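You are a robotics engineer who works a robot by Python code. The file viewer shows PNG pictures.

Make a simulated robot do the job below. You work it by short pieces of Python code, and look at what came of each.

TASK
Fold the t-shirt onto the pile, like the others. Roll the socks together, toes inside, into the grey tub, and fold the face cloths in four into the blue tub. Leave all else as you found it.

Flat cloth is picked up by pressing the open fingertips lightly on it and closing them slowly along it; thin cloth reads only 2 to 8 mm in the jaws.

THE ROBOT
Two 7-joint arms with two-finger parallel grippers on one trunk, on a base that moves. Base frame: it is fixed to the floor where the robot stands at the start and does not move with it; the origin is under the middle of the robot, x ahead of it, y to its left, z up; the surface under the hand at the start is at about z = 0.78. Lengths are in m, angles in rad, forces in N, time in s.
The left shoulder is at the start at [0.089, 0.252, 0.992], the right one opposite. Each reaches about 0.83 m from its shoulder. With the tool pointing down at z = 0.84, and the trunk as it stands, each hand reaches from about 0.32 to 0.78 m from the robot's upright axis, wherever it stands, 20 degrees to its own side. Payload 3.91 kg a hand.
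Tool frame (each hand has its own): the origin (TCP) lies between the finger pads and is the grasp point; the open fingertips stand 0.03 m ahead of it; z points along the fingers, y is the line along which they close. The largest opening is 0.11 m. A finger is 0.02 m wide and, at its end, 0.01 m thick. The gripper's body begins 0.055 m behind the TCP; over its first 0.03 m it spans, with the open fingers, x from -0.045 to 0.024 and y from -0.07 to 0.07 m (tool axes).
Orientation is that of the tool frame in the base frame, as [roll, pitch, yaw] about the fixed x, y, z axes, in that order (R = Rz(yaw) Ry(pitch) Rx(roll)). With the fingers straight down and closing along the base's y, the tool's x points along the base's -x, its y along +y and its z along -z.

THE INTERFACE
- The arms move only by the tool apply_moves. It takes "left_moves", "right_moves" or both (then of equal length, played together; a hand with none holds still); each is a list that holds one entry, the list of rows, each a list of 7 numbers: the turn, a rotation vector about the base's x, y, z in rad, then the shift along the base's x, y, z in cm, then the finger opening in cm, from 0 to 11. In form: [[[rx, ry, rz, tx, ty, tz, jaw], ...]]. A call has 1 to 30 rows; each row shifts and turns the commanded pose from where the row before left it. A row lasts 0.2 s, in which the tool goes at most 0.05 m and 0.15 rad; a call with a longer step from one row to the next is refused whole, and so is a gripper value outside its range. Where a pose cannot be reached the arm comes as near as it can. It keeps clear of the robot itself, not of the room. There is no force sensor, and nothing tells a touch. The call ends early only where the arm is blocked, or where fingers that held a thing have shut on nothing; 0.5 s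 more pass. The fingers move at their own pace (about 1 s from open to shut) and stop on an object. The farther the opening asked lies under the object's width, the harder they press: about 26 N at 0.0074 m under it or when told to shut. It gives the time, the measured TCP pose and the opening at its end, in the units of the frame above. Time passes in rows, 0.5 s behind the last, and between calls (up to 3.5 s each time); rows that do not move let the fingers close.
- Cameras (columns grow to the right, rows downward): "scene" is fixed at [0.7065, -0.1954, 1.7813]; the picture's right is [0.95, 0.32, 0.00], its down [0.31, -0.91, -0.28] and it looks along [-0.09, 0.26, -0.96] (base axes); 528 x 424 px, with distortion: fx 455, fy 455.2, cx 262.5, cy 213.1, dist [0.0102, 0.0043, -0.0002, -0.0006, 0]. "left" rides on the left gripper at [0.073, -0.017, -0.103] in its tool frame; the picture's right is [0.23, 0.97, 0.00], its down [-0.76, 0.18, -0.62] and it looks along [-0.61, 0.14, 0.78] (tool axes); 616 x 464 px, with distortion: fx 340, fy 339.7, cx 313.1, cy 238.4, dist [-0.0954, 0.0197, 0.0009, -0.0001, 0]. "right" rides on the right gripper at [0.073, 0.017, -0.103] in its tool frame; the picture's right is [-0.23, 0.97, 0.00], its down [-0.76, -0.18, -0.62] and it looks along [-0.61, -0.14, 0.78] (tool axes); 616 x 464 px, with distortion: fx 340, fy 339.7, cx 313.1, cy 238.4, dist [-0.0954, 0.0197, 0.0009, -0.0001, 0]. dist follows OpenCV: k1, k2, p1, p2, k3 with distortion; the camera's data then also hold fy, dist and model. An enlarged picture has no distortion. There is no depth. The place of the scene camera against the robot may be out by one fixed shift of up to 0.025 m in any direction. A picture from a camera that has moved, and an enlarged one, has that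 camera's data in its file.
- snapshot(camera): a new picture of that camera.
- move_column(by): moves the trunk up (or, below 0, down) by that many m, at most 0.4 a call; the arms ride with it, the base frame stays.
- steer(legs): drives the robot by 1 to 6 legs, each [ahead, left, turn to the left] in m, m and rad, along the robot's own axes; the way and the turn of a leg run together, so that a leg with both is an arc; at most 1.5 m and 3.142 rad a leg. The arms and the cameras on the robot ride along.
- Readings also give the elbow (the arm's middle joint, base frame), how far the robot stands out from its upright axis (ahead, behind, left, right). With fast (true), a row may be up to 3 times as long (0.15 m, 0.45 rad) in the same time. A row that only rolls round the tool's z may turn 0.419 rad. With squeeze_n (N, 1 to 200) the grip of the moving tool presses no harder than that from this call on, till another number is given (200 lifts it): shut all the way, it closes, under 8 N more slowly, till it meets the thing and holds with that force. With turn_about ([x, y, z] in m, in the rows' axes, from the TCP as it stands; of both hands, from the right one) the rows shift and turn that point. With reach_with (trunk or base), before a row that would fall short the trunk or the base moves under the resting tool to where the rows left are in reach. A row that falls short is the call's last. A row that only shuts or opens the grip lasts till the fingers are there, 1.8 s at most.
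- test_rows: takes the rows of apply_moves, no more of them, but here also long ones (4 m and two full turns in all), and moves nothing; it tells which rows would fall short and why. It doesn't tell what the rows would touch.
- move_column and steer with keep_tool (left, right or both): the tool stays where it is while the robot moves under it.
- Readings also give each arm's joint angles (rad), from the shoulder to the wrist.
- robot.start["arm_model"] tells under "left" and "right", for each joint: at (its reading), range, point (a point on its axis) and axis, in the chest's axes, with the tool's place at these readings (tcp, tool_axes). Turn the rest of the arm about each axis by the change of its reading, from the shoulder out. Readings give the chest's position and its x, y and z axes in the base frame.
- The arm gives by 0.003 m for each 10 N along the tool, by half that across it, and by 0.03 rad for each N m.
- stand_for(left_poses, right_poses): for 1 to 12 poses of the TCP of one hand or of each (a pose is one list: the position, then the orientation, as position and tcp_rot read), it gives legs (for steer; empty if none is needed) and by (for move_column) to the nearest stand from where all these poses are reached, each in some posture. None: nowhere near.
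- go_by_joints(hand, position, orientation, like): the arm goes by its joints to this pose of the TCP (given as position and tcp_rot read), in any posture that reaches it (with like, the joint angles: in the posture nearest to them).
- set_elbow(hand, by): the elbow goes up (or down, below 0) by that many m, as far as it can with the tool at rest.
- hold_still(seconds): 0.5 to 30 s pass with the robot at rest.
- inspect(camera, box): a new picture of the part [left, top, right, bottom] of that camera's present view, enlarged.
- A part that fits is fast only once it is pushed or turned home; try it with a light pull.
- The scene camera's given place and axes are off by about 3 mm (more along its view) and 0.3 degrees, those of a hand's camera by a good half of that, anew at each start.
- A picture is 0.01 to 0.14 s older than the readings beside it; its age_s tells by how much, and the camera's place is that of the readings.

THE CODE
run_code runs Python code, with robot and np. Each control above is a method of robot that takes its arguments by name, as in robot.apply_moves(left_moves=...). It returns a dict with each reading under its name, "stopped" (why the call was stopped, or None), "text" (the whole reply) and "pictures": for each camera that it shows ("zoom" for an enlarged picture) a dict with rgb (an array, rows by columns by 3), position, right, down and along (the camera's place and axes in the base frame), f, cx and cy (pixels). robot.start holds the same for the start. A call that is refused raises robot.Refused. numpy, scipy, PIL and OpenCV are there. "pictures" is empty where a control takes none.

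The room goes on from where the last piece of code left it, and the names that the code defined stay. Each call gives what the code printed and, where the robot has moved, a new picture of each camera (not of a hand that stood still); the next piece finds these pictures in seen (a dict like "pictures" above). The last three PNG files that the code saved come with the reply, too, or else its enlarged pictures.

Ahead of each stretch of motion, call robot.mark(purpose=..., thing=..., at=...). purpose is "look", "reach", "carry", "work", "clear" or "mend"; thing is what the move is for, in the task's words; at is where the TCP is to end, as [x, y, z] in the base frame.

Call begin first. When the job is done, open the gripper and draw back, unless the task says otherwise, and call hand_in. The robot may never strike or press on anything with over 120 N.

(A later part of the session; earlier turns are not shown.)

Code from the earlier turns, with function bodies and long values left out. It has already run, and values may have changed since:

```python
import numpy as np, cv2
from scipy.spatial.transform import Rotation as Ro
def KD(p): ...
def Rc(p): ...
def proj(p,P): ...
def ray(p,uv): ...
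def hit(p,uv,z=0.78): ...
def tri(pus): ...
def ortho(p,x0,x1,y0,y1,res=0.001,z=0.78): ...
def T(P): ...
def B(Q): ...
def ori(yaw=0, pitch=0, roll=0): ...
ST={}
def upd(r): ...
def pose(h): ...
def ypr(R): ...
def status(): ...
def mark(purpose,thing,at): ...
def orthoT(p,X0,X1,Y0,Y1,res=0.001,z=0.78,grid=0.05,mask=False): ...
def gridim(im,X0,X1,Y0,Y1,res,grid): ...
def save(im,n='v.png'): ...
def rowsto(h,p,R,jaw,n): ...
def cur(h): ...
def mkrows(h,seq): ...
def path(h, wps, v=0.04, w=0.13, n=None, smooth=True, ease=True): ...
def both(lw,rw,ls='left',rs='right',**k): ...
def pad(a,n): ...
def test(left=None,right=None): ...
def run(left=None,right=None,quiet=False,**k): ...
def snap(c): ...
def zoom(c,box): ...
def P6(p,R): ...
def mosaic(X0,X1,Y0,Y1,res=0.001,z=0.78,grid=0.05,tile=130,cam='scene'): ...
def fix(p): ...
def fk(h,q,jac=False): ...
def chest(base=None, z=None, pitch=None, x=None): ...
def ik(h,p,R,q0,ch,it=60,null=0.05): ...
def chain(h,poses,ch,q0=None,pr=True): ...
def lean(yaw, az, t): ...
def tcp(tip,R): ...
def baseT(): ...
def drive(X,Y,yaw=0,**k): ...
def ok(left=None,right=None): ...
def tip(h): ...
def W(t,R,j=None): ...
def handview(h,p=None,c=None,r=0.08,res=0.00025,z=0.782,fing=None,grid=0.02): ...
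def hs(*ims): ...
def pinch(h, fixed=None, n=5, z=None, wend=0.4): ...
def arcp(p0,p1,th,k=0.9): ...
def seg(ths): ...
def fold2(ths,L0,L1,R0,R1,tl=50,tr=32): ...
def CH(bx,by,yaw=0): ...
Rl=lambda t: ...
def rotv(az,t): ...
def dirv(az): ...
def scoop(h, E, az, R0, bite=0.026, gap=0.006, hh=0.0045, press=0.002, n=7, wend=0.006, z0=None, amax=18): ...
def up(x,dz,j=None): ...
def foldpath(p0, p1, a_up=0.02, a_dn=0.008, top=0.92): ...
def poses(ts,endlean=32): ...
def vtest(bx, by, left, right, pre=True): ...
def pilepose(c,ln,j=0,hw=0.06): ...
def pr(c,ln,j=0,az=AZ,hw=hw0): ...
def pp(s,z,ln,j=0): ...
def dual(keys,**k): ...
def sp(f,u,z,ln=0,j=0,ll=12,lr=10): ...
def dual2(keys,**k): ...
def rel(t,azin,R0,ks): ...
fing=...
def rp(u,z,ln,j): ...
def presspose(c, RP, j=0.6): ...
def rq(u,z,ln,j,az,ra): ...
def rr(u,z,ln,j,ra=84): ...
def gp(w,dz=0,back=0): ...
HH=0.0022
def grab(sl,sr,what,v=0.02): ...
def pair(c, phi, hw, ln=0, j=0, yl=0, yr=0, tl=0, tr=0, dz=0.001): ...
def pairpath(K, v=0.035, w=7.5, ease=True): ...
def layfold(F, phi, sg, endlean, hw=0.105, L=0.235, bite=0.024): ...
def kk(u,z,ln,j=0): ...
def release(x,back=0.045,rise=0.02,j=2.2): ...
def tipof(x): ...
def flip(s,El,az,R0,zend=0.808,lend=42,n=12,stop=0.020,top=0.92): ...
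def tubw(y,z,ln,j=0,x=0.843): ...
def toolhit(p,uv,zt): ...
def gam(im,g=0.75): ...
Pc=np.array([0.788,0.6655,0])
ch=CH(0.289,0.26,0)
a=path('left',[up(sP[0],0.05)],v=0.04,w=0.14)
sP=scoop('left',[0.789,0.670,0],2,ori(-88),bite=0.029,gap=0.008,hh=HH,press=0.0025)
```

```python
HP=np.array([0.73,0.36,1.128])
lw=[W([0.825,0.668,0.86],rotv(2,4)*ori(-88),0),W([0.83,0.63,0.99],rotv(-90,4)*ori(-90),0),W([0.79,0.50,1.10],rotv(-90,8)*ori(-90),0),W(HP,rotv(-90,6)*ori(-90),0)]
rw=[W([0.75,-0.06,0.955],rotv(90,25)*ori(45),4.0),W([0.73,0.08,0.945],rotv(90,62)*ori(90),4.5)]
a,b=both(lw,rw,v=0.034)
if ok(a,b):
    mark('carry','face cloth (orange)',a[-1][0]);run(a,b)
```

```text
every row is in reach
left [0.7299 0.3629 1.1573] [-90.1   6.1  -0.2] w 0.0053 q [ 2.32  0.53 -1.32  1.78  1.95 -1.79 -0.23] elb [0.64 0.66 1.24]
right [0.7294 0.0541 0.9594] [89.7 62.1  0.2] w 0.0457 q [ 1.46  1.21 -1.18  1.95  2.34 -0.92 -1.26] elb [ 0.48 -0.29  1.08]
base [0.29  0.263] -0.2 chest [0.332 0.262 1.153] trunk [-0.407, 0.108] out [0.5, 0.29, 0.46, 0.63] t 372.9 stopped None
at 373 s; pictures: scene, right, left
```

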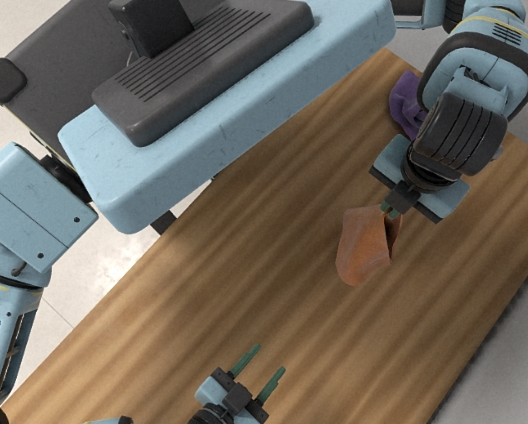

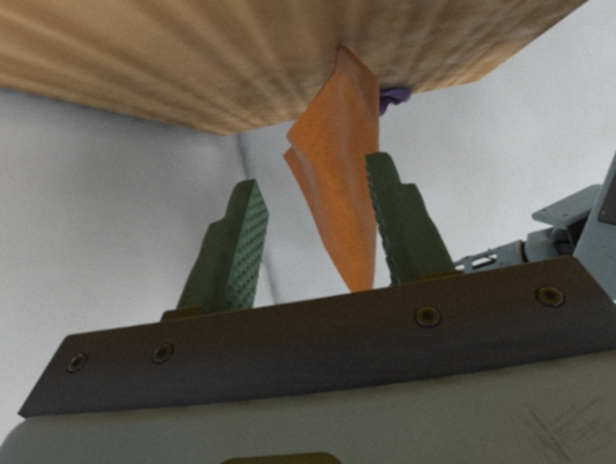

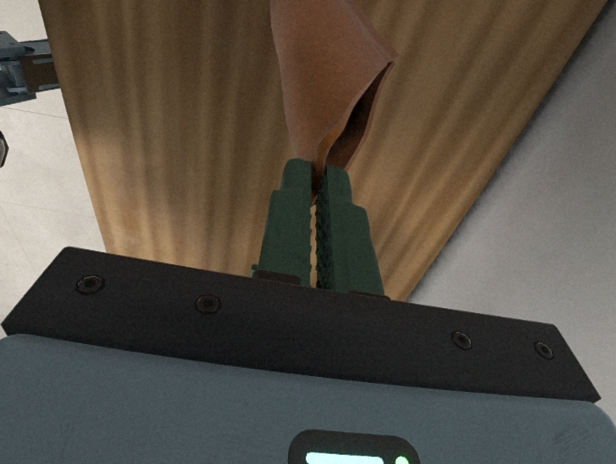

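```python
zr=zoom('right',[220,30,440,200]);zl=zoom('left',[230,0,470,180]);zs=zoom('scene',[310,190,430,290])
save(gam(hs(zr['rgb'],zl['rgb'])),'a.png');save(gam(zs['rgb']),'b.png')
print(T(zr['position']),T(zl['position']))
```

```text
[ 0.71243701 -0.07102617  0.9442    ] [0.7136013  0.44570132 1.2523    ]
at 376 s; pictures: a.png, b.png
```

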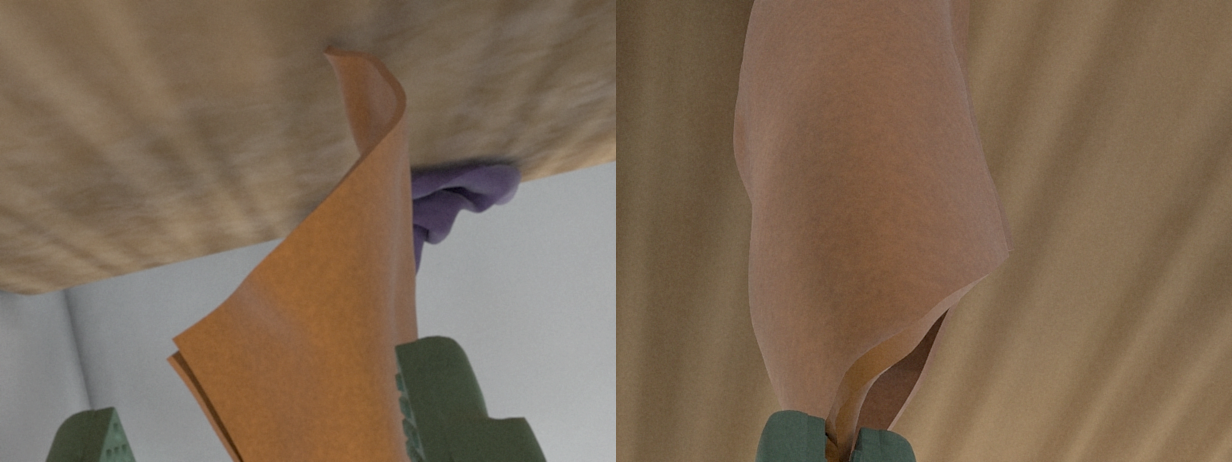

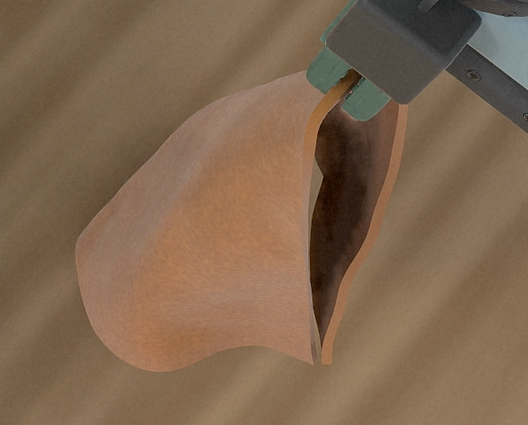

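```python
def tr3(*pus):
    X,e=tri([(fix(p) if abs(p['position'][2]-1.78)<0.05 else p,np.array(u,float)) for p,u in pus]);print(T(X).round(4),[x.tolist() for x in e]);return T(X)
A=tr3((zr,[173,340]),(zs,[330,365]))
A2=tr3((zr,[173,340]),(zs,[313,364]))
Bc=tr3((zr,[168,356]),(zs,[313,364]),(zl,[394,255]))
Bc=tr3((zr,[168,356]),(zs,[330,365]),(zl,[394,255]))
print(tip('left'), T(hit(zr,[[326,47]],0.79)))
```

```text
[0.8006 0.3358 0.906 ] [[-17.7, 4.7], [-13.1, -14.2]]
[0.797  0.3307 0.9064] [[-12.6, 3.2], [-9.1, -9.9]]
[0.8014 0.3314 0.9125] [[-13.4, 2.7], [3.0, -6.8], [-13.9, 0.9]]
[0.8035 0.3337 0.9133] [[-16.1, 5.5], [-6.8, -9.0], [-7.0, -2.7]]
[0.72981827 0.35966263 1.12747176] [[0.69872962 0.36797264 0.79      ]]
at 376 s; pictures: none, as the robot has not moved
```

```python
lw=[W(HP,ori(-160),0)]
rw=[W([0.728,0.18,0.965],rotv(90,68)*ori(90),3.6)]
a,b=both(lw,rw,v=0.03,w=0.10)
if ok(a,b):
    mark('reach','face cloth (orange), next corner',[0.725,0.30,0.97]);run(a,b)
    zr=zoom('right',[190,20,430,300]);zl=zoom('left',[200,0,500,220]);zs=zoom('scene',[300,190,420,290])
    save(gam(hs(zr['rgb'],zl['rgb'])),'a.png');save(gam(zs['rgb']),'b.png')
```

```text
every row is in reach
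left [0.7294 0.3602 1.1574] [-1.598e+02  1.000e-01 -1.000e-01] w 0.0027 q [ 2.41  0.48 -1.43  1.74  1.97 -1.81 -1.45] elb [0.64 0.64 1.26]
right [0.7276 0.1518 0.9757] [90.  68.1  0. ] w 0.0367 q [ 1.5   1.02 -1.24  2.02  2.24 -0.71 -1.08] elb [ 0.53 -0.26  1.05]
base [0.29  0.263] -0.2 chest [0.332 0.262 1.152] trunk [-0.407, 0.108] out [0.53, 0.29, 0.44, 0.6] t 383.0 stopped None
at 383 s; pictures: scene, right, left, a.png, b.png
```

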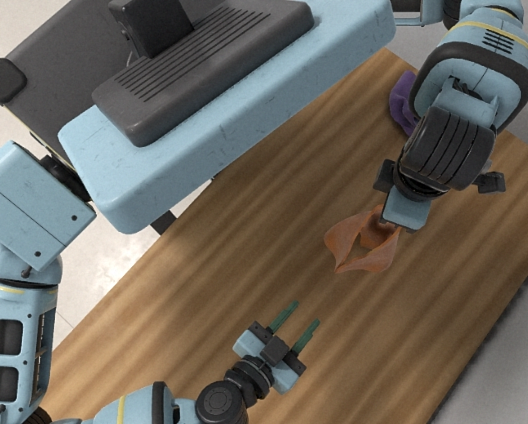

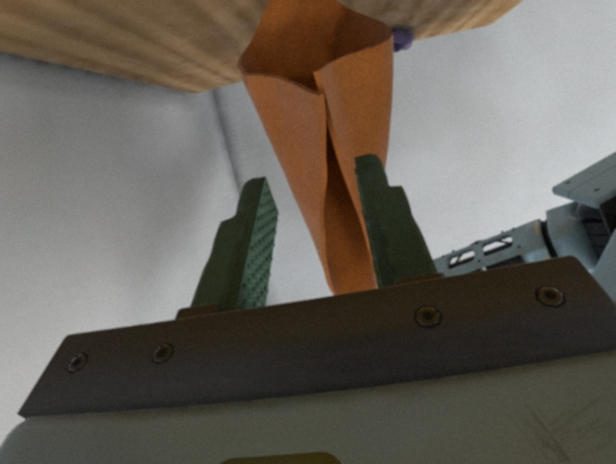

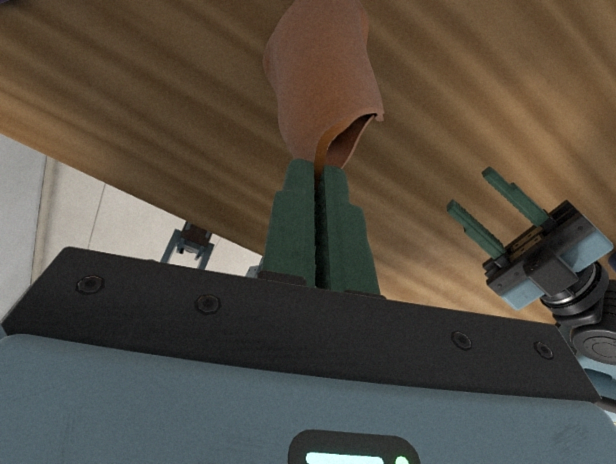

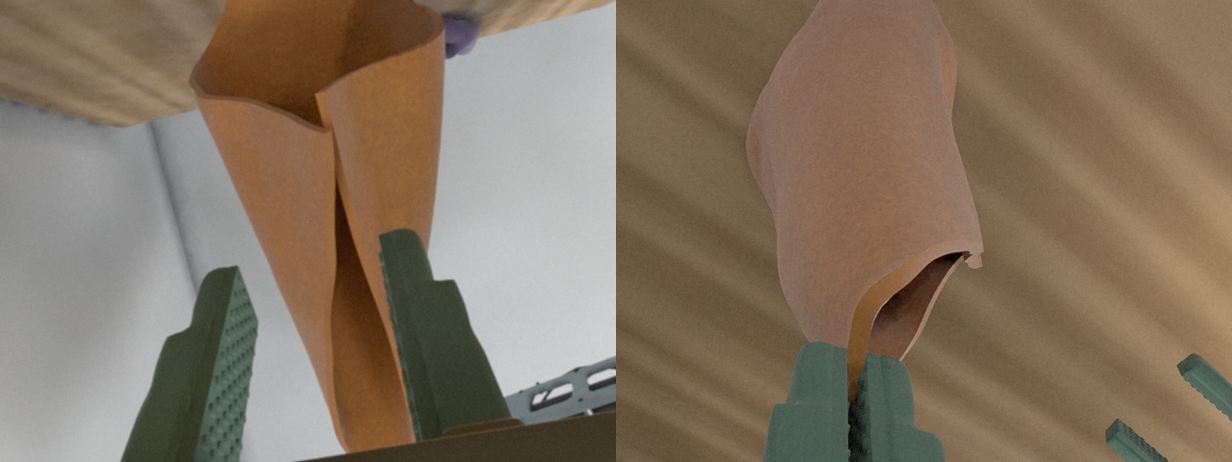

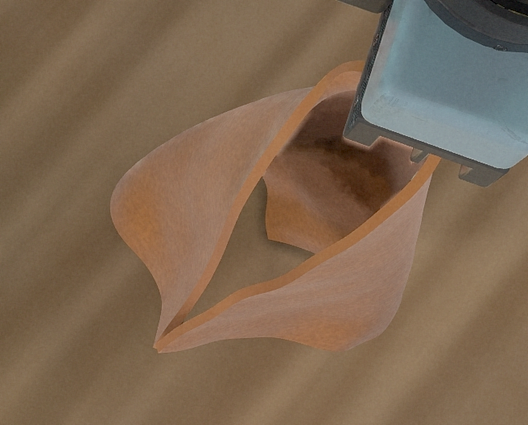

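```python
A=tr3((zr,[317,93]),(zs,[155,349]),(zl,[980-616,265]))
Bc=tr3((zr,[328,130]),(zs,[160,352]),(zl,[982-616,250]))
A1=tr3((zr,[317,93]),(zl,[980-616,265]))
def planeview(p,o,eu,ev,u0,u1,v0,v1,res=0.0003,grid=0.02):
    us=np.arange(u1,u0,-res);vs=np.arange(v1,v0,-res);V,U=np.meshgrid(vs,us,indexing='ij')
    P=np.array(o)+U.ravel()[:,None]*np.array(eu)+V.ravel()[:,None]*np.array(ev)
    u=proj(p,B(P)).astype(np.float32)
    return gridim(cv2.remap(p['rgb'],u[:,0].reshape(U.shape),u[:,1].reshape(U.shape),cv2.INTER_CUBIC),v0,v1,u0,u1,res,grid)
t=tip('left');sl=(t[1]-0.015-A[1])/(t[2]-A[2]);print(sl)
save(gam(planeview(zr,[0,A[1]-sl*A[2],0],[1,0,0],[0,sl,1],0.64,0.82,0.86,1.08)),'a.png')
```

```text
[0.7265 0.2741 0.904 ] [[-12.2, 6.0], [-9.2, -0.6], [-5.9, 0.4]]
[0.7295 0.2772 0.915 ] [[-23.7, -0.4], [-1.0, -8.3], [-5.5, 14.7]]
[0.7246 0.2712 0.9028] [[-8.9, 0.7], [-4.5, 5.5]]
0.3184081013182817
at 383 s; pictures: a.png
```

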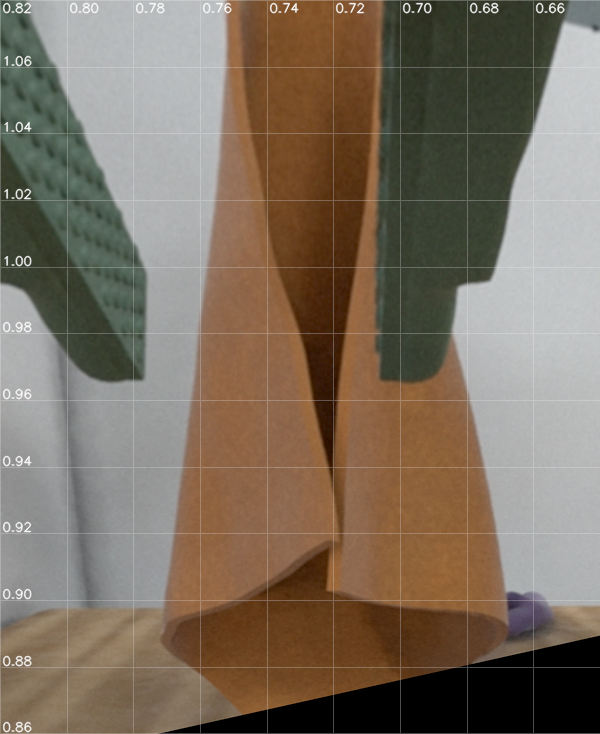

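```python
ee=np.array([-0.06,0.34,1]);ee/=np.linalg.norm(ee);Ar=np.array([0.721,0.274,0.904])
AZr=97;Rr=rotv(AZr,72)*ori(AZr);nn=Rr.apply([0,0,1])
def edgept(s,depth,j,dx=0): return W(Ar+ee*s+nn*depth+[dx,0,0],Rr,j)
a=path('right',[edgept(0.105,-0.035,3.2,-0.009),edgept(0.105,0.020,3.2,-0.009)],v=0.02)
if ok(None,a):
    run(None,a)
    zr=zoom('right',[190,20,430,300]);zl=zoom('left',[250,30,490,210]);zs=zoom('scene',[300,190,420,290])
    save(gam(hs(zr['rgb'],zl['rgb'])),'a.png');save(gam(zs['rgb']),'b.png')
```

```text
every row is in reach
left [0.7295 0.3601 1.1575] [-1.597e+02  1.000e-01 -0.000e+00] w 0.0027 q [ 2.41  0.48 -1.43  1.74  1.97 -1.82 -1.45] elb [0.64 0.64 1.26]
right [0.7065 0.2987 1.0063] [97.6 72.  -0.7] w 0.0338 q [ 1.66  0.65 -1.38  1.98  2.06 -0.56 -0.82] elb [ 0.62 -0.17  1.05]
base [0.29  0.263] -0.2 chest [0.332 0.263 1.152] trunk [-0.407, 0.108] out [0.53, 0.29, 0.44, 0.5] t 386.1 stopped None
at 386 s; pictures: scene, right, a.png, b.png
```

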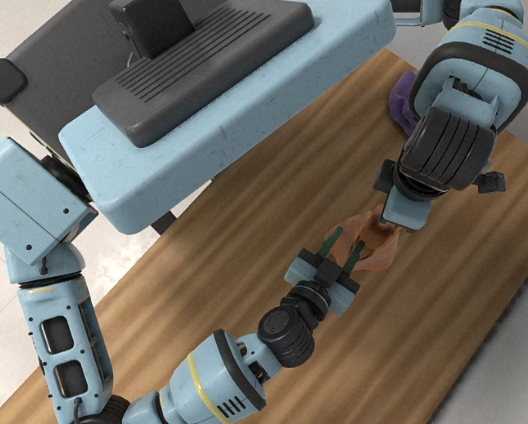

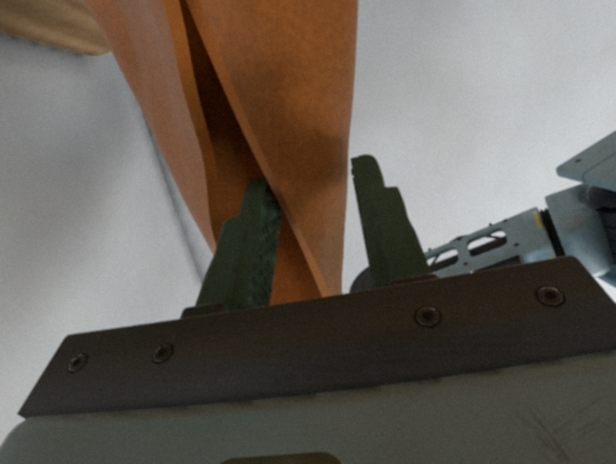

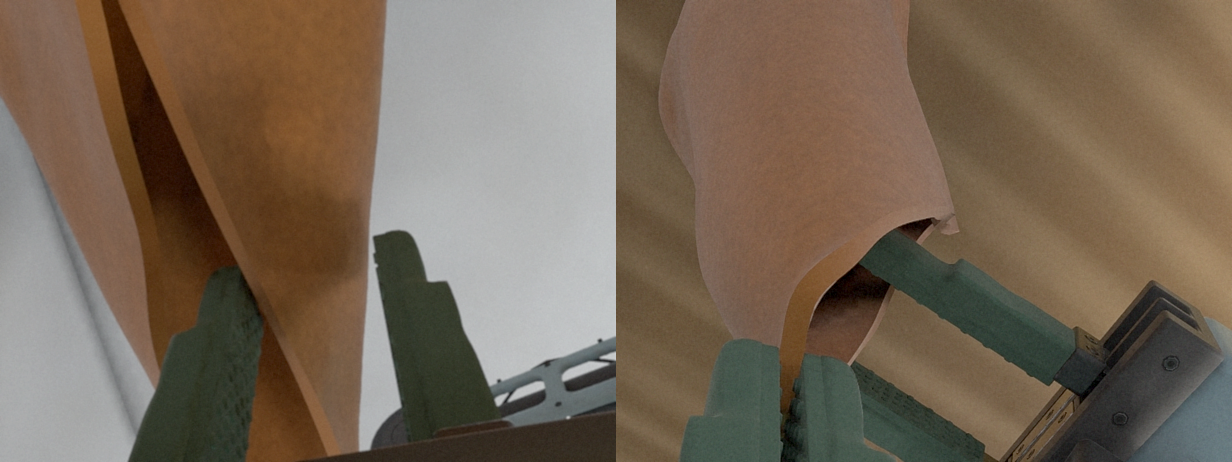

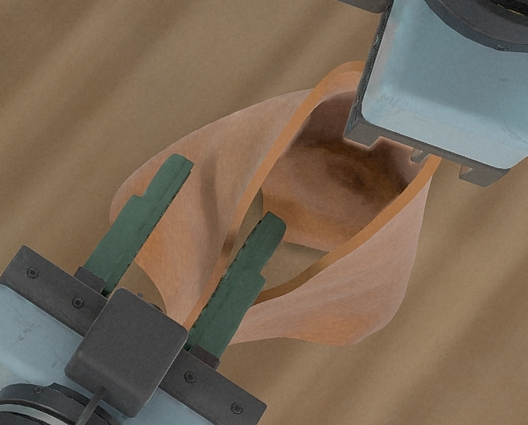

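```python
Pr,Rr_=pose('right')
def intool(X): return Rr_.inv().apply(np.array(X)-Pr)
# the far finger's tip corners as the left camera should see them, to take out the offset between the arms
w=ST['right_width']
for sx in(-0.01,0.01):
    for sy in (w/2,w/2+0.01):
        for sg in(1,-1):
            Q=Pr+Rr_.apply([sx,sg*sy,0.03])
            if Q[0]>0.71: print(sx,round(sy,3),Q.round(4),proj(zl,B(Q)).round(0),proj(fix(zs),B(Q)).round(0))
o=T(zr['position']);d=T(ray(zr,[[135,20],[245,265]]));n=np.cross(d[0],d[1])
ol=T(zl['position']);dl=T(ray(zl,np.array([[935,228],[893,288],[880,325],[858,358]])-[616,0]))
X=ol+dl*((o-ol)@n/(dl@n))[:,None];print(X.round(4),intool(X).round(4))
```

```text
-0.01 0.017 [0.7195 0.3321 1.0066] [[217. 274.]] [[256. 192.]]
-0.01 0.027 [0.7294 0.3333 1.0066] [[232. 246.]] [[277. 205.]]
0.01 0.017 [0.7203 0.326  0.9876] [[230. 261.]] [[240. 215.]]
0.01 0.027 [0.7302 0.3272 0.9876] [[244. 234.]] [[261. 227.]]
[[0.7304 0.2775 0.8989]
 [0.7199 0.3042 0.9811]
 [0.7155 0.3104 1.0115]
 [0.712  0.3194 1.0391]] [[ 0.1096 -0.0207  0.0105]
 [ 0.0228 -0.0138  0.0115]
 [-0.0082 -0.0104  0.0085]
 [-0.0373 -0.0081  0.0089]]
at 386 s; pictures: none, as the robot has not moved
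```

```python
a=path('right',[edgept(0.021,0.021,2.8,-0.008)],v=0.016)
if ok(None,a):
    run(None,a)
    zr=zoom('right',[190,40,430,300]);zl=zoom('left',[280,50,460,185]);zs=zoom('scene',[300,190,420,290])
    save(gam(hs(zr['rgb'],zl['rgb'])),'a.png');save(gam(zs['rgb']),'b.png')
```

```text
every row is in reach
left [0.7294 0.3602 1.1576] [-1.597e+02  1.000e-01 -0.000e+00] w 0.0027 q [ 2.41  0.48 -1.43  1.74  1.97 -1.81 -1.45] elb [0.64 0.64 1.26]
right [0.7123 0.2718 0.9267] [97.8 72.3 -0.8] w 0.0279 q [ 1.44  0.69 -1.33  1.89  2.12 -0.61 -1.11] elb [ 0.58 -0.18  1.  ]
base [0.29  0.263] -0.2 chest [0.332 0.263 1.153] trunk [-0.407, 0.108] out [0.53, 0.29, 0.44, 0.51] t 388.4 stopped None
at 388 s; pictures: scene, right, a.png, b.png
```

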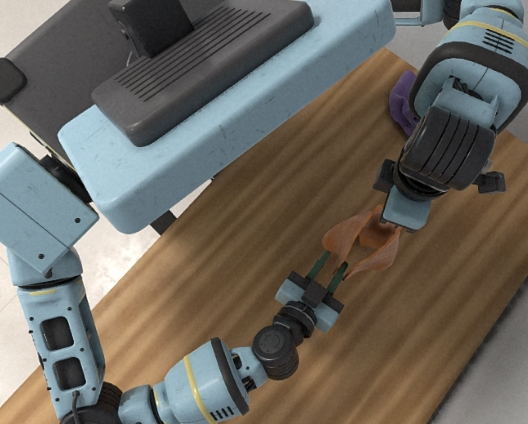

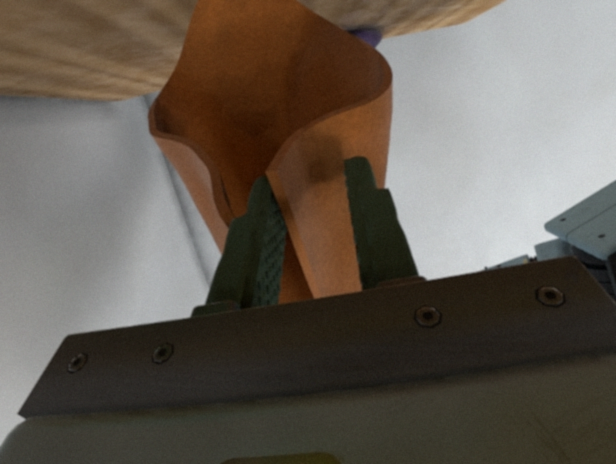

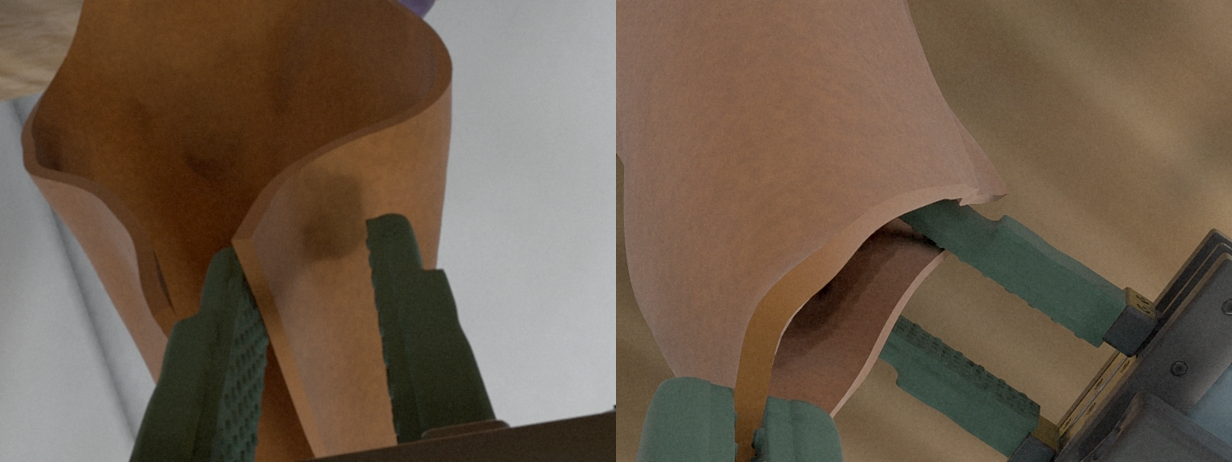

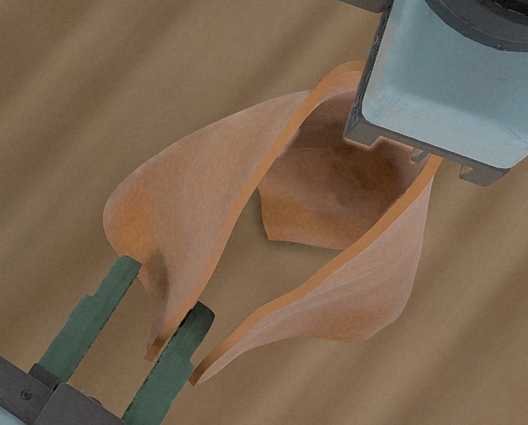

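```python
x=cur('right')
cl=[(x[0]+[0.003,0,0],x[1],1.6),(x[0]+[0.005,0,0],x[1],0.5),(x[0]+[0.006,0,0],x[1],0),(x[0]+[0.006,0,0],x[1],0),(x[0]+[0.006,0,0],x[1],0)]
run(None,cl,quiet=True);print('w',ST['right_width'])
PHI=90;dF=dirv(0);dL=dirv(90);F=np.array([0.725,0.29,0]);hw=0.108;TL=28
def kk(u,z,ln,j=0): return [*(F+dF*u+[0,0,z]),PHI,hw,ln,j,-180,0,TL,0]
def pk(k): return pair(k[:3],*k[3:])
def spread(ke,n=4):
    le,re=pk(ke);tl0,tr0=tip('left'),tip('right');Rl0,Rr0=cur('left')[1],cur('right')[1]
    from scipy.spatial.transform import Slerp
    tle,tre=tipof(le),tipof(re);v0=tr0-tl0;v1=tre-tle;L0,L1=np.linalg.norm(v0),np.linalg.norm(v1);om=np.arccos(v0@v1/L0/L1)
    lw=[];rw=[]
    for t in np.linspace(0,1,n+1)[1:]:
        tl=tl0+(tle-tl0)*np.array([t,t,max(0,(t-0.45)/0.55)])
        v=(np.sin((1-t)*om)*v0/L0+np.sin(t*om)*v1/L1)/np.sin(om)*(L0+(L1-L0)*t-0.006*np.sin(np.pi*t))
        lw.append(W(tl,Slerp([0,1],Ro.concatenate([Rl0,le[1]]))(t),0));rw.append(W(tl+v,Slerp([0,1],Ro.concatenate([Rr0,re[1]]))(t),0))
    print('span',round(L0,3),round(L1,3))
    N=int(max((le[1]*Rl0.inv()).magnitude(),(re[1]*Rr0.inv()).magnitude())/0.115/n)+1
    a=[];b=[];pl,pr=cur('left'),cur('right')
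    for l,r in zip(lw,rw):
        a+=path(pl,[l],n=N,ease=False);b+=path(pr,[r],n=N,ease=False);pl,pr=l,r
    return a,b
if ST['right_width']>0.001:
    a,b=spread(kk(-0.055,1.055,-3));print(len(a),len(b))
    if ok(a,b):
        mark('work','face cloth (orange)',b[-1][0]);run(a,b)
```

```text
w 0.0031
span 0.219 0.216
12 12
every row is in reach
left [0.671  0.4118 1.0817] [-88.   28.   -3.9] w 0.0027 q [ 2.3   0.99 -1.52  2.19  2.07 -1.27 -0.35] elb [0.55 0.78 1.2 ]
right [0.6713 0.1814 1.0843] [90.2 -0.2  2.9] w 0.0031 q [ 2.44  0.5  -1.61  2.01  2.02 -1.57 -0.07] elb [ 0.63 -0.12  1.26]
base [0.29  0.263] -0.2 chest [0.333 0.263 1.151] trunk [-0.407, 0.108] out [0.45, 0.29, 0.58, 0.44] t 393.0 stopped None
at 393 s; pictures: scene, right, left
```

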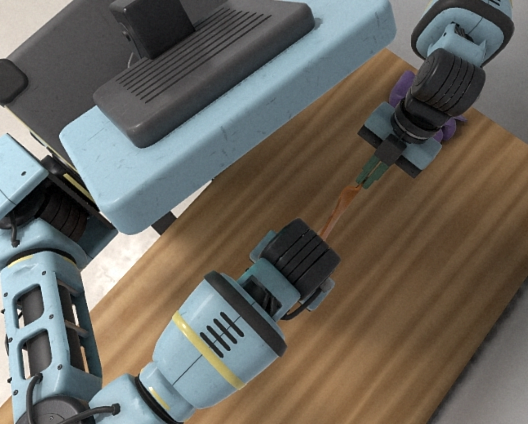

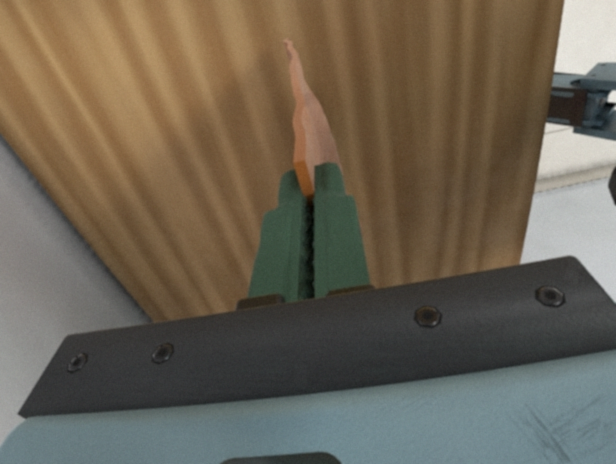

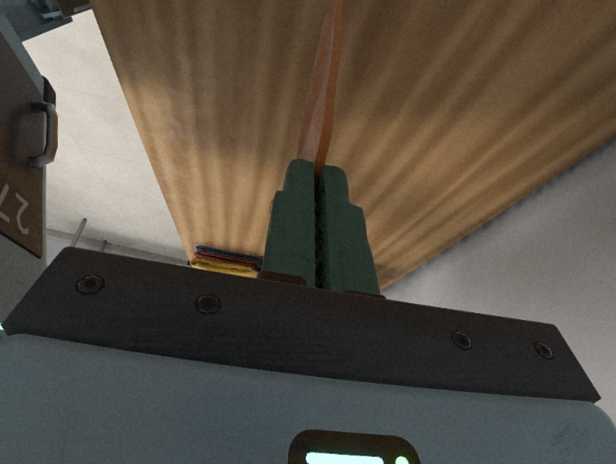

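```python
zs=zoom('scene',[300,160,400,245]);save(gam(zs['rgb']),'a.png')
zr=zoom('right',[200,20,430,220]);save(gam(zr['rgb']),'b.png')
print(tip('left'),tip('right'))
# lower right corner: where the right camera's ray meets the plane of the side edge
o=T(zr['position']);d=T(ray(snap('right'),[[288,41]]))[0]
for Y in(0.15,0.16,0.17): print(o+d*(Y-o[1])/d[1])
```

```text
[0.66947777 0.39768856 1.05527639] [0.66981395 0.18131086 1.05433863]
[0.6756127  0.15       0.81742342]
[0.6793392  0.16       0.72770415]
[0.6830657  0.17       0.63798488]
at 396 s; pictures: a.png, b.png
```

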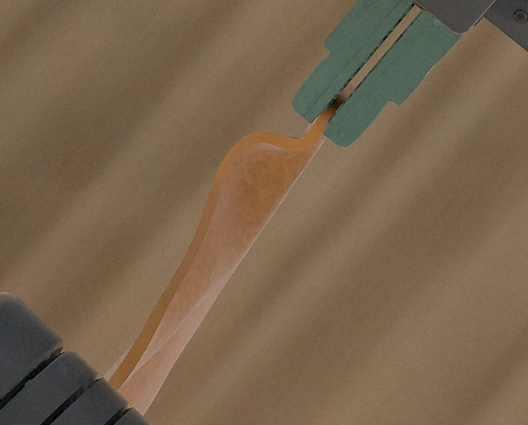

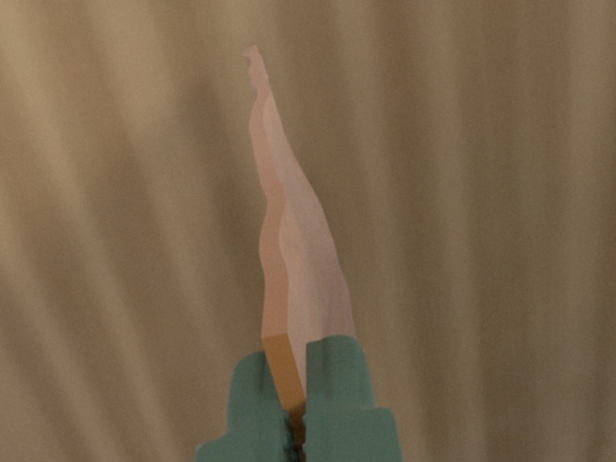

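```python
k0=kk(-0.055,1.055,-3)+[0.001]
hw=0.111;TL=30
K1=[k0]+[k+[0.005] for k in [kk(-0.04,1.014,-6),kk(0.02,0.994,-10),kk(0.085,0.947,-8),kk(0.135,0.902,0)]]
a,b=pairpath(K1,v=0.025)
if ok(a,b):
    run(a,b)
    save(gam(mosaic(0.63,0.93,0.10,0.48,0.0004,z=0.784,grid=0.02,tile=90)),'a.png')
```

```text
every row is in reach
left [0.8601 0.416  0.9321] [-89.8  30.   -0.3] w 0.0027 q [ 1.95  0.7  -1.6   1.48  1.92 -1.14 -0.89] elb [0.62 0.71 1.12]
right [0.86   0.179  0.9263] [90.1 -0.  -0. ] w 0.0031 q [ 2.11  0.31 -1.8   1.35  1.7  -1.4  -0.56] elb [ 0.68 -0.06  1.17]
base [0.29  0.263] -0.2 chest [0.332 0.262 1.153] trunk [-0.407, 0.108] out [0.63, 0.29, 0.51, 0.4] t 398.5 stopped None
at 399 s; pictures: scene, right, left, a.png
```

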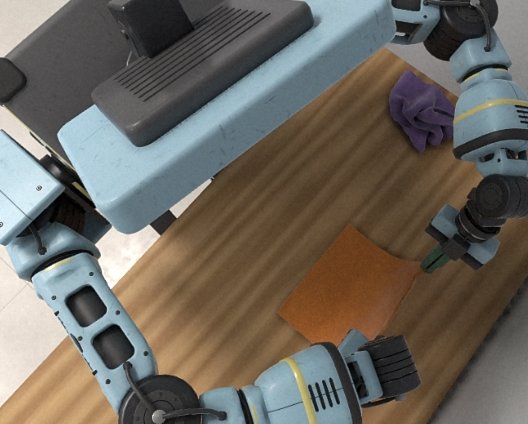

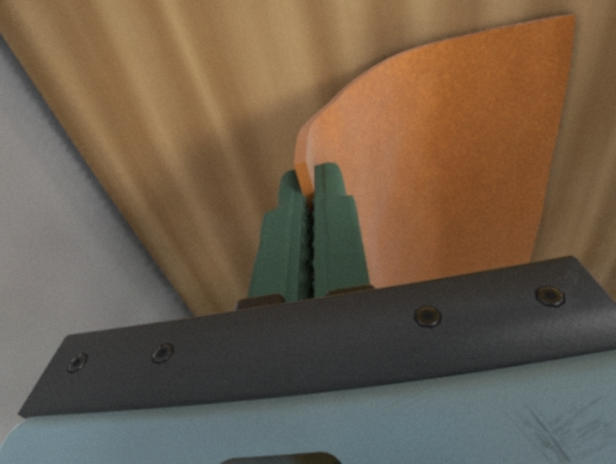

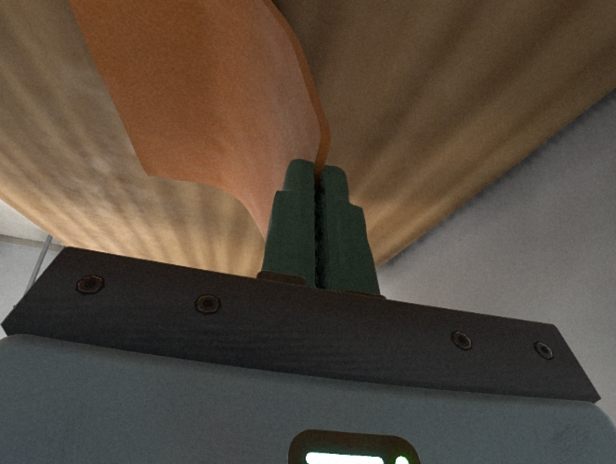

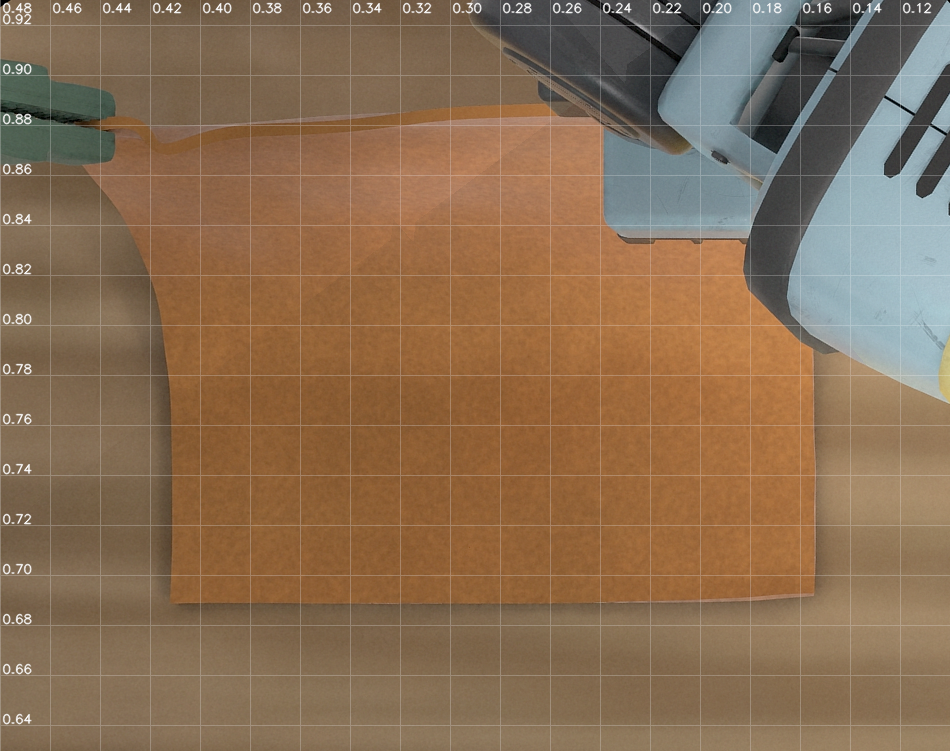

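```python
k0=K1[-1]
F=np.array([0.690,0.2905,0])
K2=[k0]+[k+[d] for k,d in [(kk(0.115,0.889,14),0.005),(kk(0.06,0.851,30),0.004),(kk(0.027,0.819,40),0.002),(kk(0.015,0.806,42),0.001)]]
a,b=pairpath(K2,v=0.022)
if ok(a,b):
    run(a,b)
    save(gam(mosaic(0.63,0.87,0.10,0.48,0.0004,z=0.786,grid=0.02,tile=90)),'a.png')
```

```text
every row is in reach
left [0.6877 0.4172 0.8254] [-110.9   21.8   45.7] w 0.0027 q [ 1.45  1.09 -1.72  2.36  0.13 -0.74  0.03] elb [0.5  0.8  1.04]
right [0.6846 0.1794 0.8268] [ 90.2   0.2 -42. ] w 0.0031 q [ 1.97  0.32 -2.2   2.29  0.45 -1.56  0.67] elb [ 0.67 -0.07  1.11]
base [0.29  0.263] -0.2 chest [0.332 0.262 1.153] trunk [-0.407, 0.108] out [0.46, 0.29, 0.6, 0.41] t 401.5 stopped None
at 402 s; pictures: scene, right, left, a.png
```

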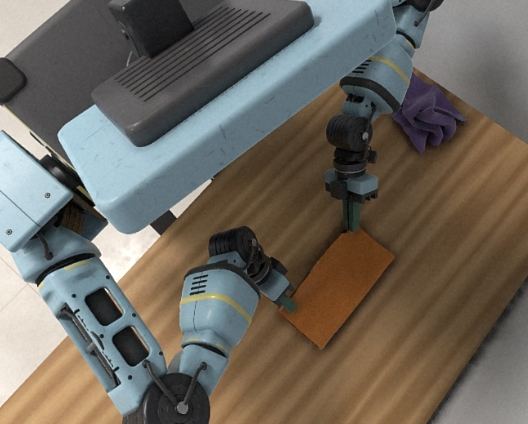

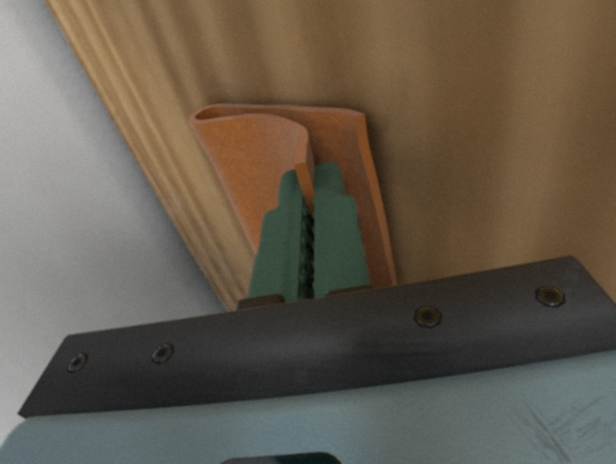

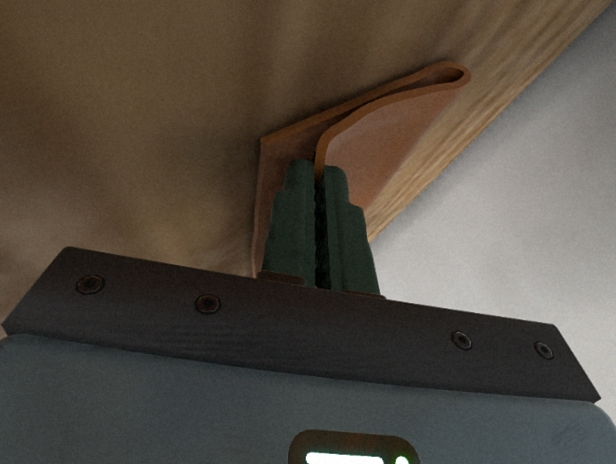

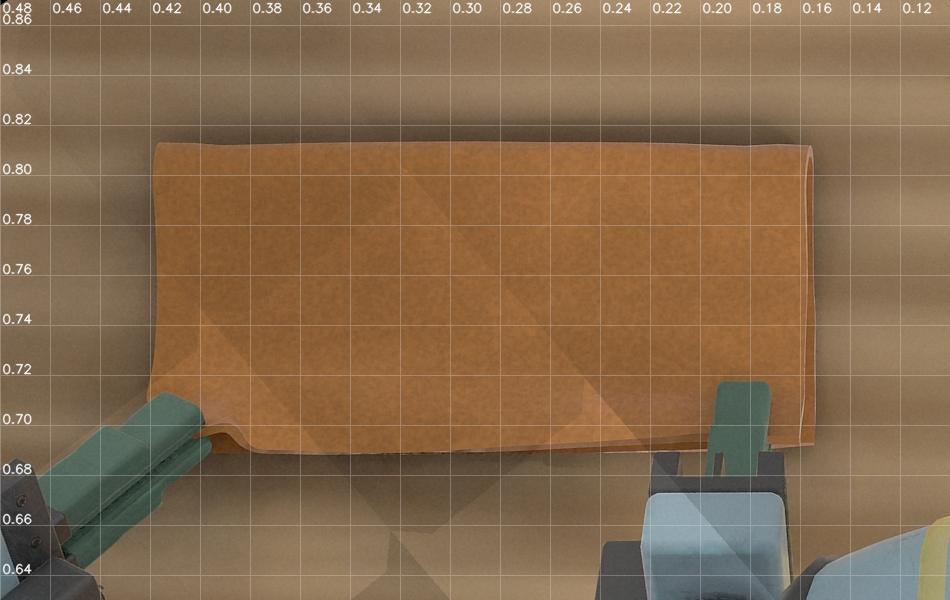

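```python
l0,r0=cur('left'),cur('right')
l0=(l0[0]+[0.002,-0.001,-0.002],l0[1],0);r0=(r0[0]+[0.002,-0.002,-0.002],r0[1],0)
ra,rb=[l0]+release(l0,j=1.8),[r0]+release(r0,j=1.8)
n=max(len(ra),len(rb));ra,rb=pad(ra,n),pad(rb,n)
def scoop2(h,E,az,R0,z0=None): return scoop(h,E,az,R0,bite=0.030,gap=0.007,hh=0.0062,press=0.003,n=8,wend=0.008,amax=15,z0=z0)
s2=scoop2('right',[0.746,0.158,0],90,ori(0),z0=0.781)
a,b=both([W([0.66,0.47,0.92],rotv(-45,15)*ori(-80),3.0)],[up(s2[0],0.05)],ls=ra[-1],rs=rb[-1],v=0.04,w=0.14)
if ok(ra+a,rb+b):
    mark('clear','face cloth (orange)',ra[-1][0]);run(ra,rb,quiet=True)
    mark('reach','face cloth (orange)',s2[0][0]);run(a,b)
    save(gam(handview('right',c=[0.755,0.19],r=0.08,res=0.00022,z=0.785,fing=fing(s2[0]))),'a.png')
    save(gam(mosaic(0.63,0.87,0.10,0.48,0.0004,z=0.786,grid=0.02,tile=90)),'b.png')
```

```text
left hand would fall short: row 10, 12, 13, 14, 15, 17 (row 10: joint 4 at its end (1 is at the shoulder); short by 0.008 m and 0.0 rad; another posture of the arm reaches the last pose; with reach_with the robot looks for a place from which the rows are in reach)
at 402 s; pictures: scene
```

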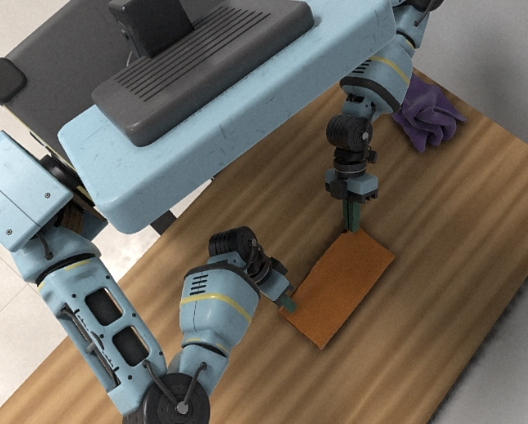

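```python
ra,rb=[l0]+release(l0,j=1.8,back=0.026,rise=0.008),[r0]+release(r0,j=1.8,back=0.04,rise=0.012)
n=max(len(ra),len(rb));ra,rb=pad(ra,n),pad(rb,n)
a,b=both([W([0.70,0.425,0.865],rotv(-45,28)*ori(-110),2.8),W([0.71,0.47,0.93],rotv(-45,8)*ori(-90),3.0)],[up(s2[0],0.05)],ls=ra[-1],rs=rb[-1],v=0.04,w=0.14)
if ok(ra+a,rb+b):
    mark('clear','face cloth (orange)',ra[-1][0]);run(ra,rb,quiet=True)
    mark('reach','face cloth (orange)',s2[0][0]);run(a,b)
    save(gam(handview('right',c=[0.755,0.19],r=0.08,res=0.00022,z=0.785,fing=fing(s2[0]))),'a.png')
    save(gam(mosaic(0.63,0.87,0.10,0.48,0.0004,z=0.786,grid=0.02,tile=90)),'b.png')
```

```text
every row is in reach
left [0.7075 0.4738 0.9593] [-90.2   5.5   5.6] w 0.0298 q [ 2.15  0.97 -1.7   2.22  1.54 -1.38 -0.32] elb [0.56 0.77 1.17]
right [0.7461 0.1653 0.861 ] [-0.1 -0.3  7.9] w 0.0371 q [ 1.76  0.58 -1.54  1.87  1.37 -1.4   1.29] elb [ 0.63 -0.15  1.07]
base [0.29  0.263] -0.2 chest [0.332 0.263 1.154] trunk [-0.407, 0.108] out [0.51, 0.29, 0.58, 0.47] t 407.2 stopped None
at 407 s; pictures: scene, right, left, a.png, b.png
```

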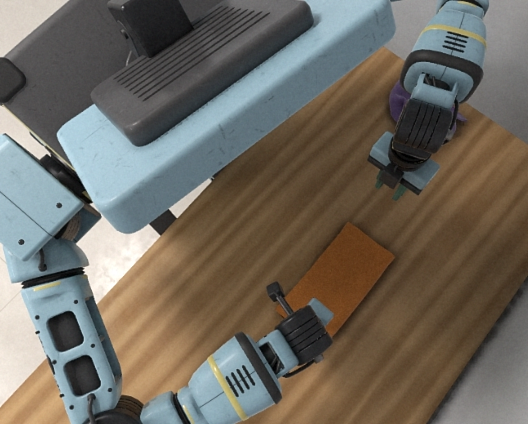

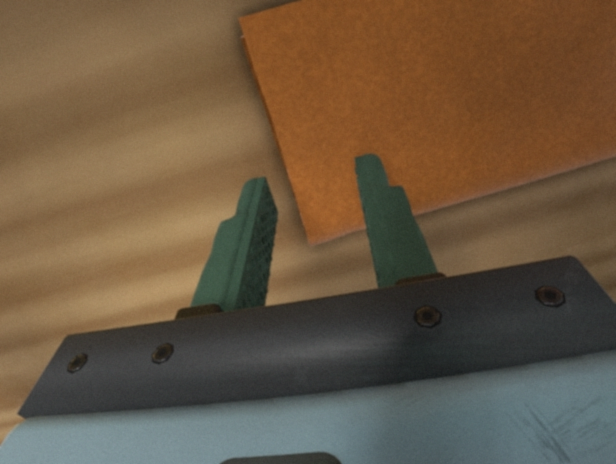

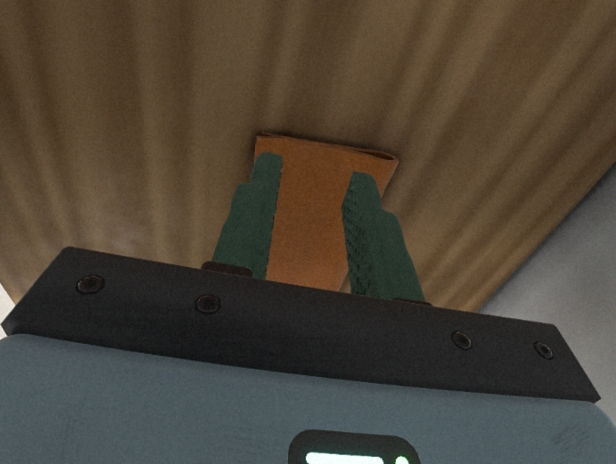

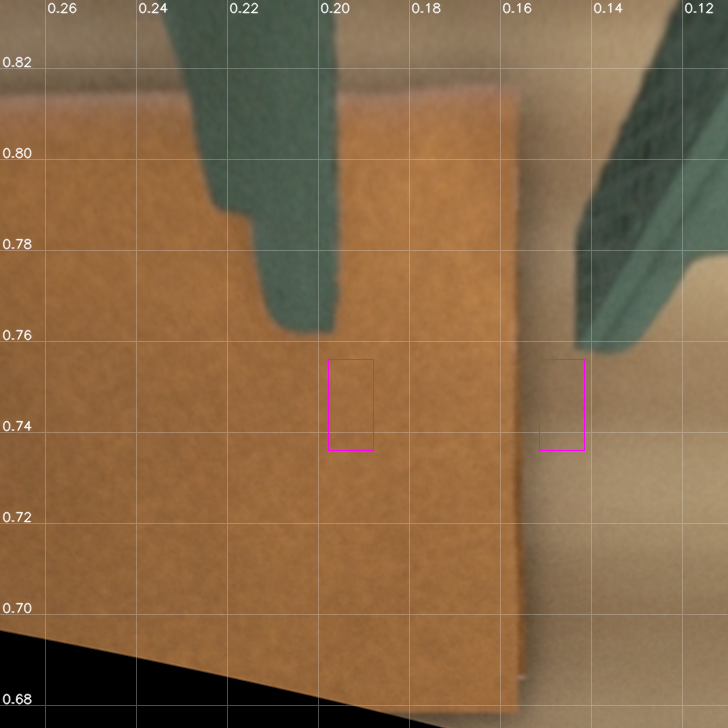

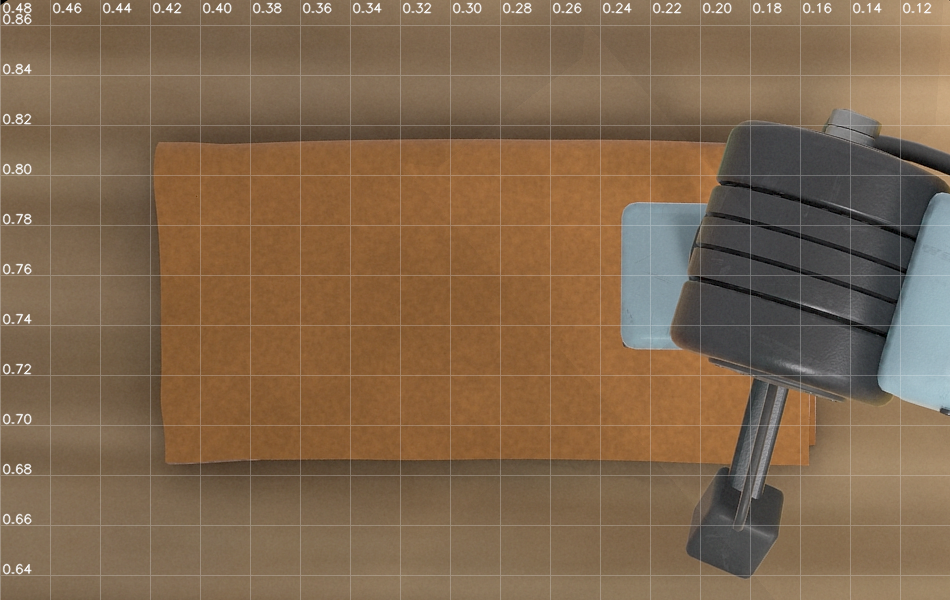

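```python
s2=scoop2('right',[0.746,0.1555,0],90,ori(0),z0=0.781)
a=path('right',[up(s2[0],0.012),s2[0]],v=0.02)+[s2[0]]+s2[1:5]
run(None,a);print(tip('right'),(pose('right')[0]-s2[4][0]).round(4))
save(gam(zoom('right',[210,30,420,230])['rgb']),'a.png')
```

```text
right off by [ 0.0001 -0.0033  0.0026] 0.013
left [0.707  0.4729 0.9591] [-90.3   5.5   5.6] w 0.0298 q [ 2.15  0.97 -1.7   2.22  1.54 -1.38 -0.32] elb [0.56 0.77 1.17]
right [0.7461 0.1662 0.8138] [ 0.1 -0.  12.8] w 0.0184 q [ 1.65  0.61 -1.54  1.83  1.3  -1.26  1.22] elb [ 0.62 -0.15  1.04]
base [0.29  0.263] -0.2 chest [0.331 0.262 1.154] trunk [-0.407, 0.108] out [0.51, 0.29, 0.58, 0.48] t 409.3 stopped None
[0.74611716 0.17288703 0.78454679] [ 0.0001 -0.0033  0.0026]
at 409 s; pictures: scene, right, a.png
```

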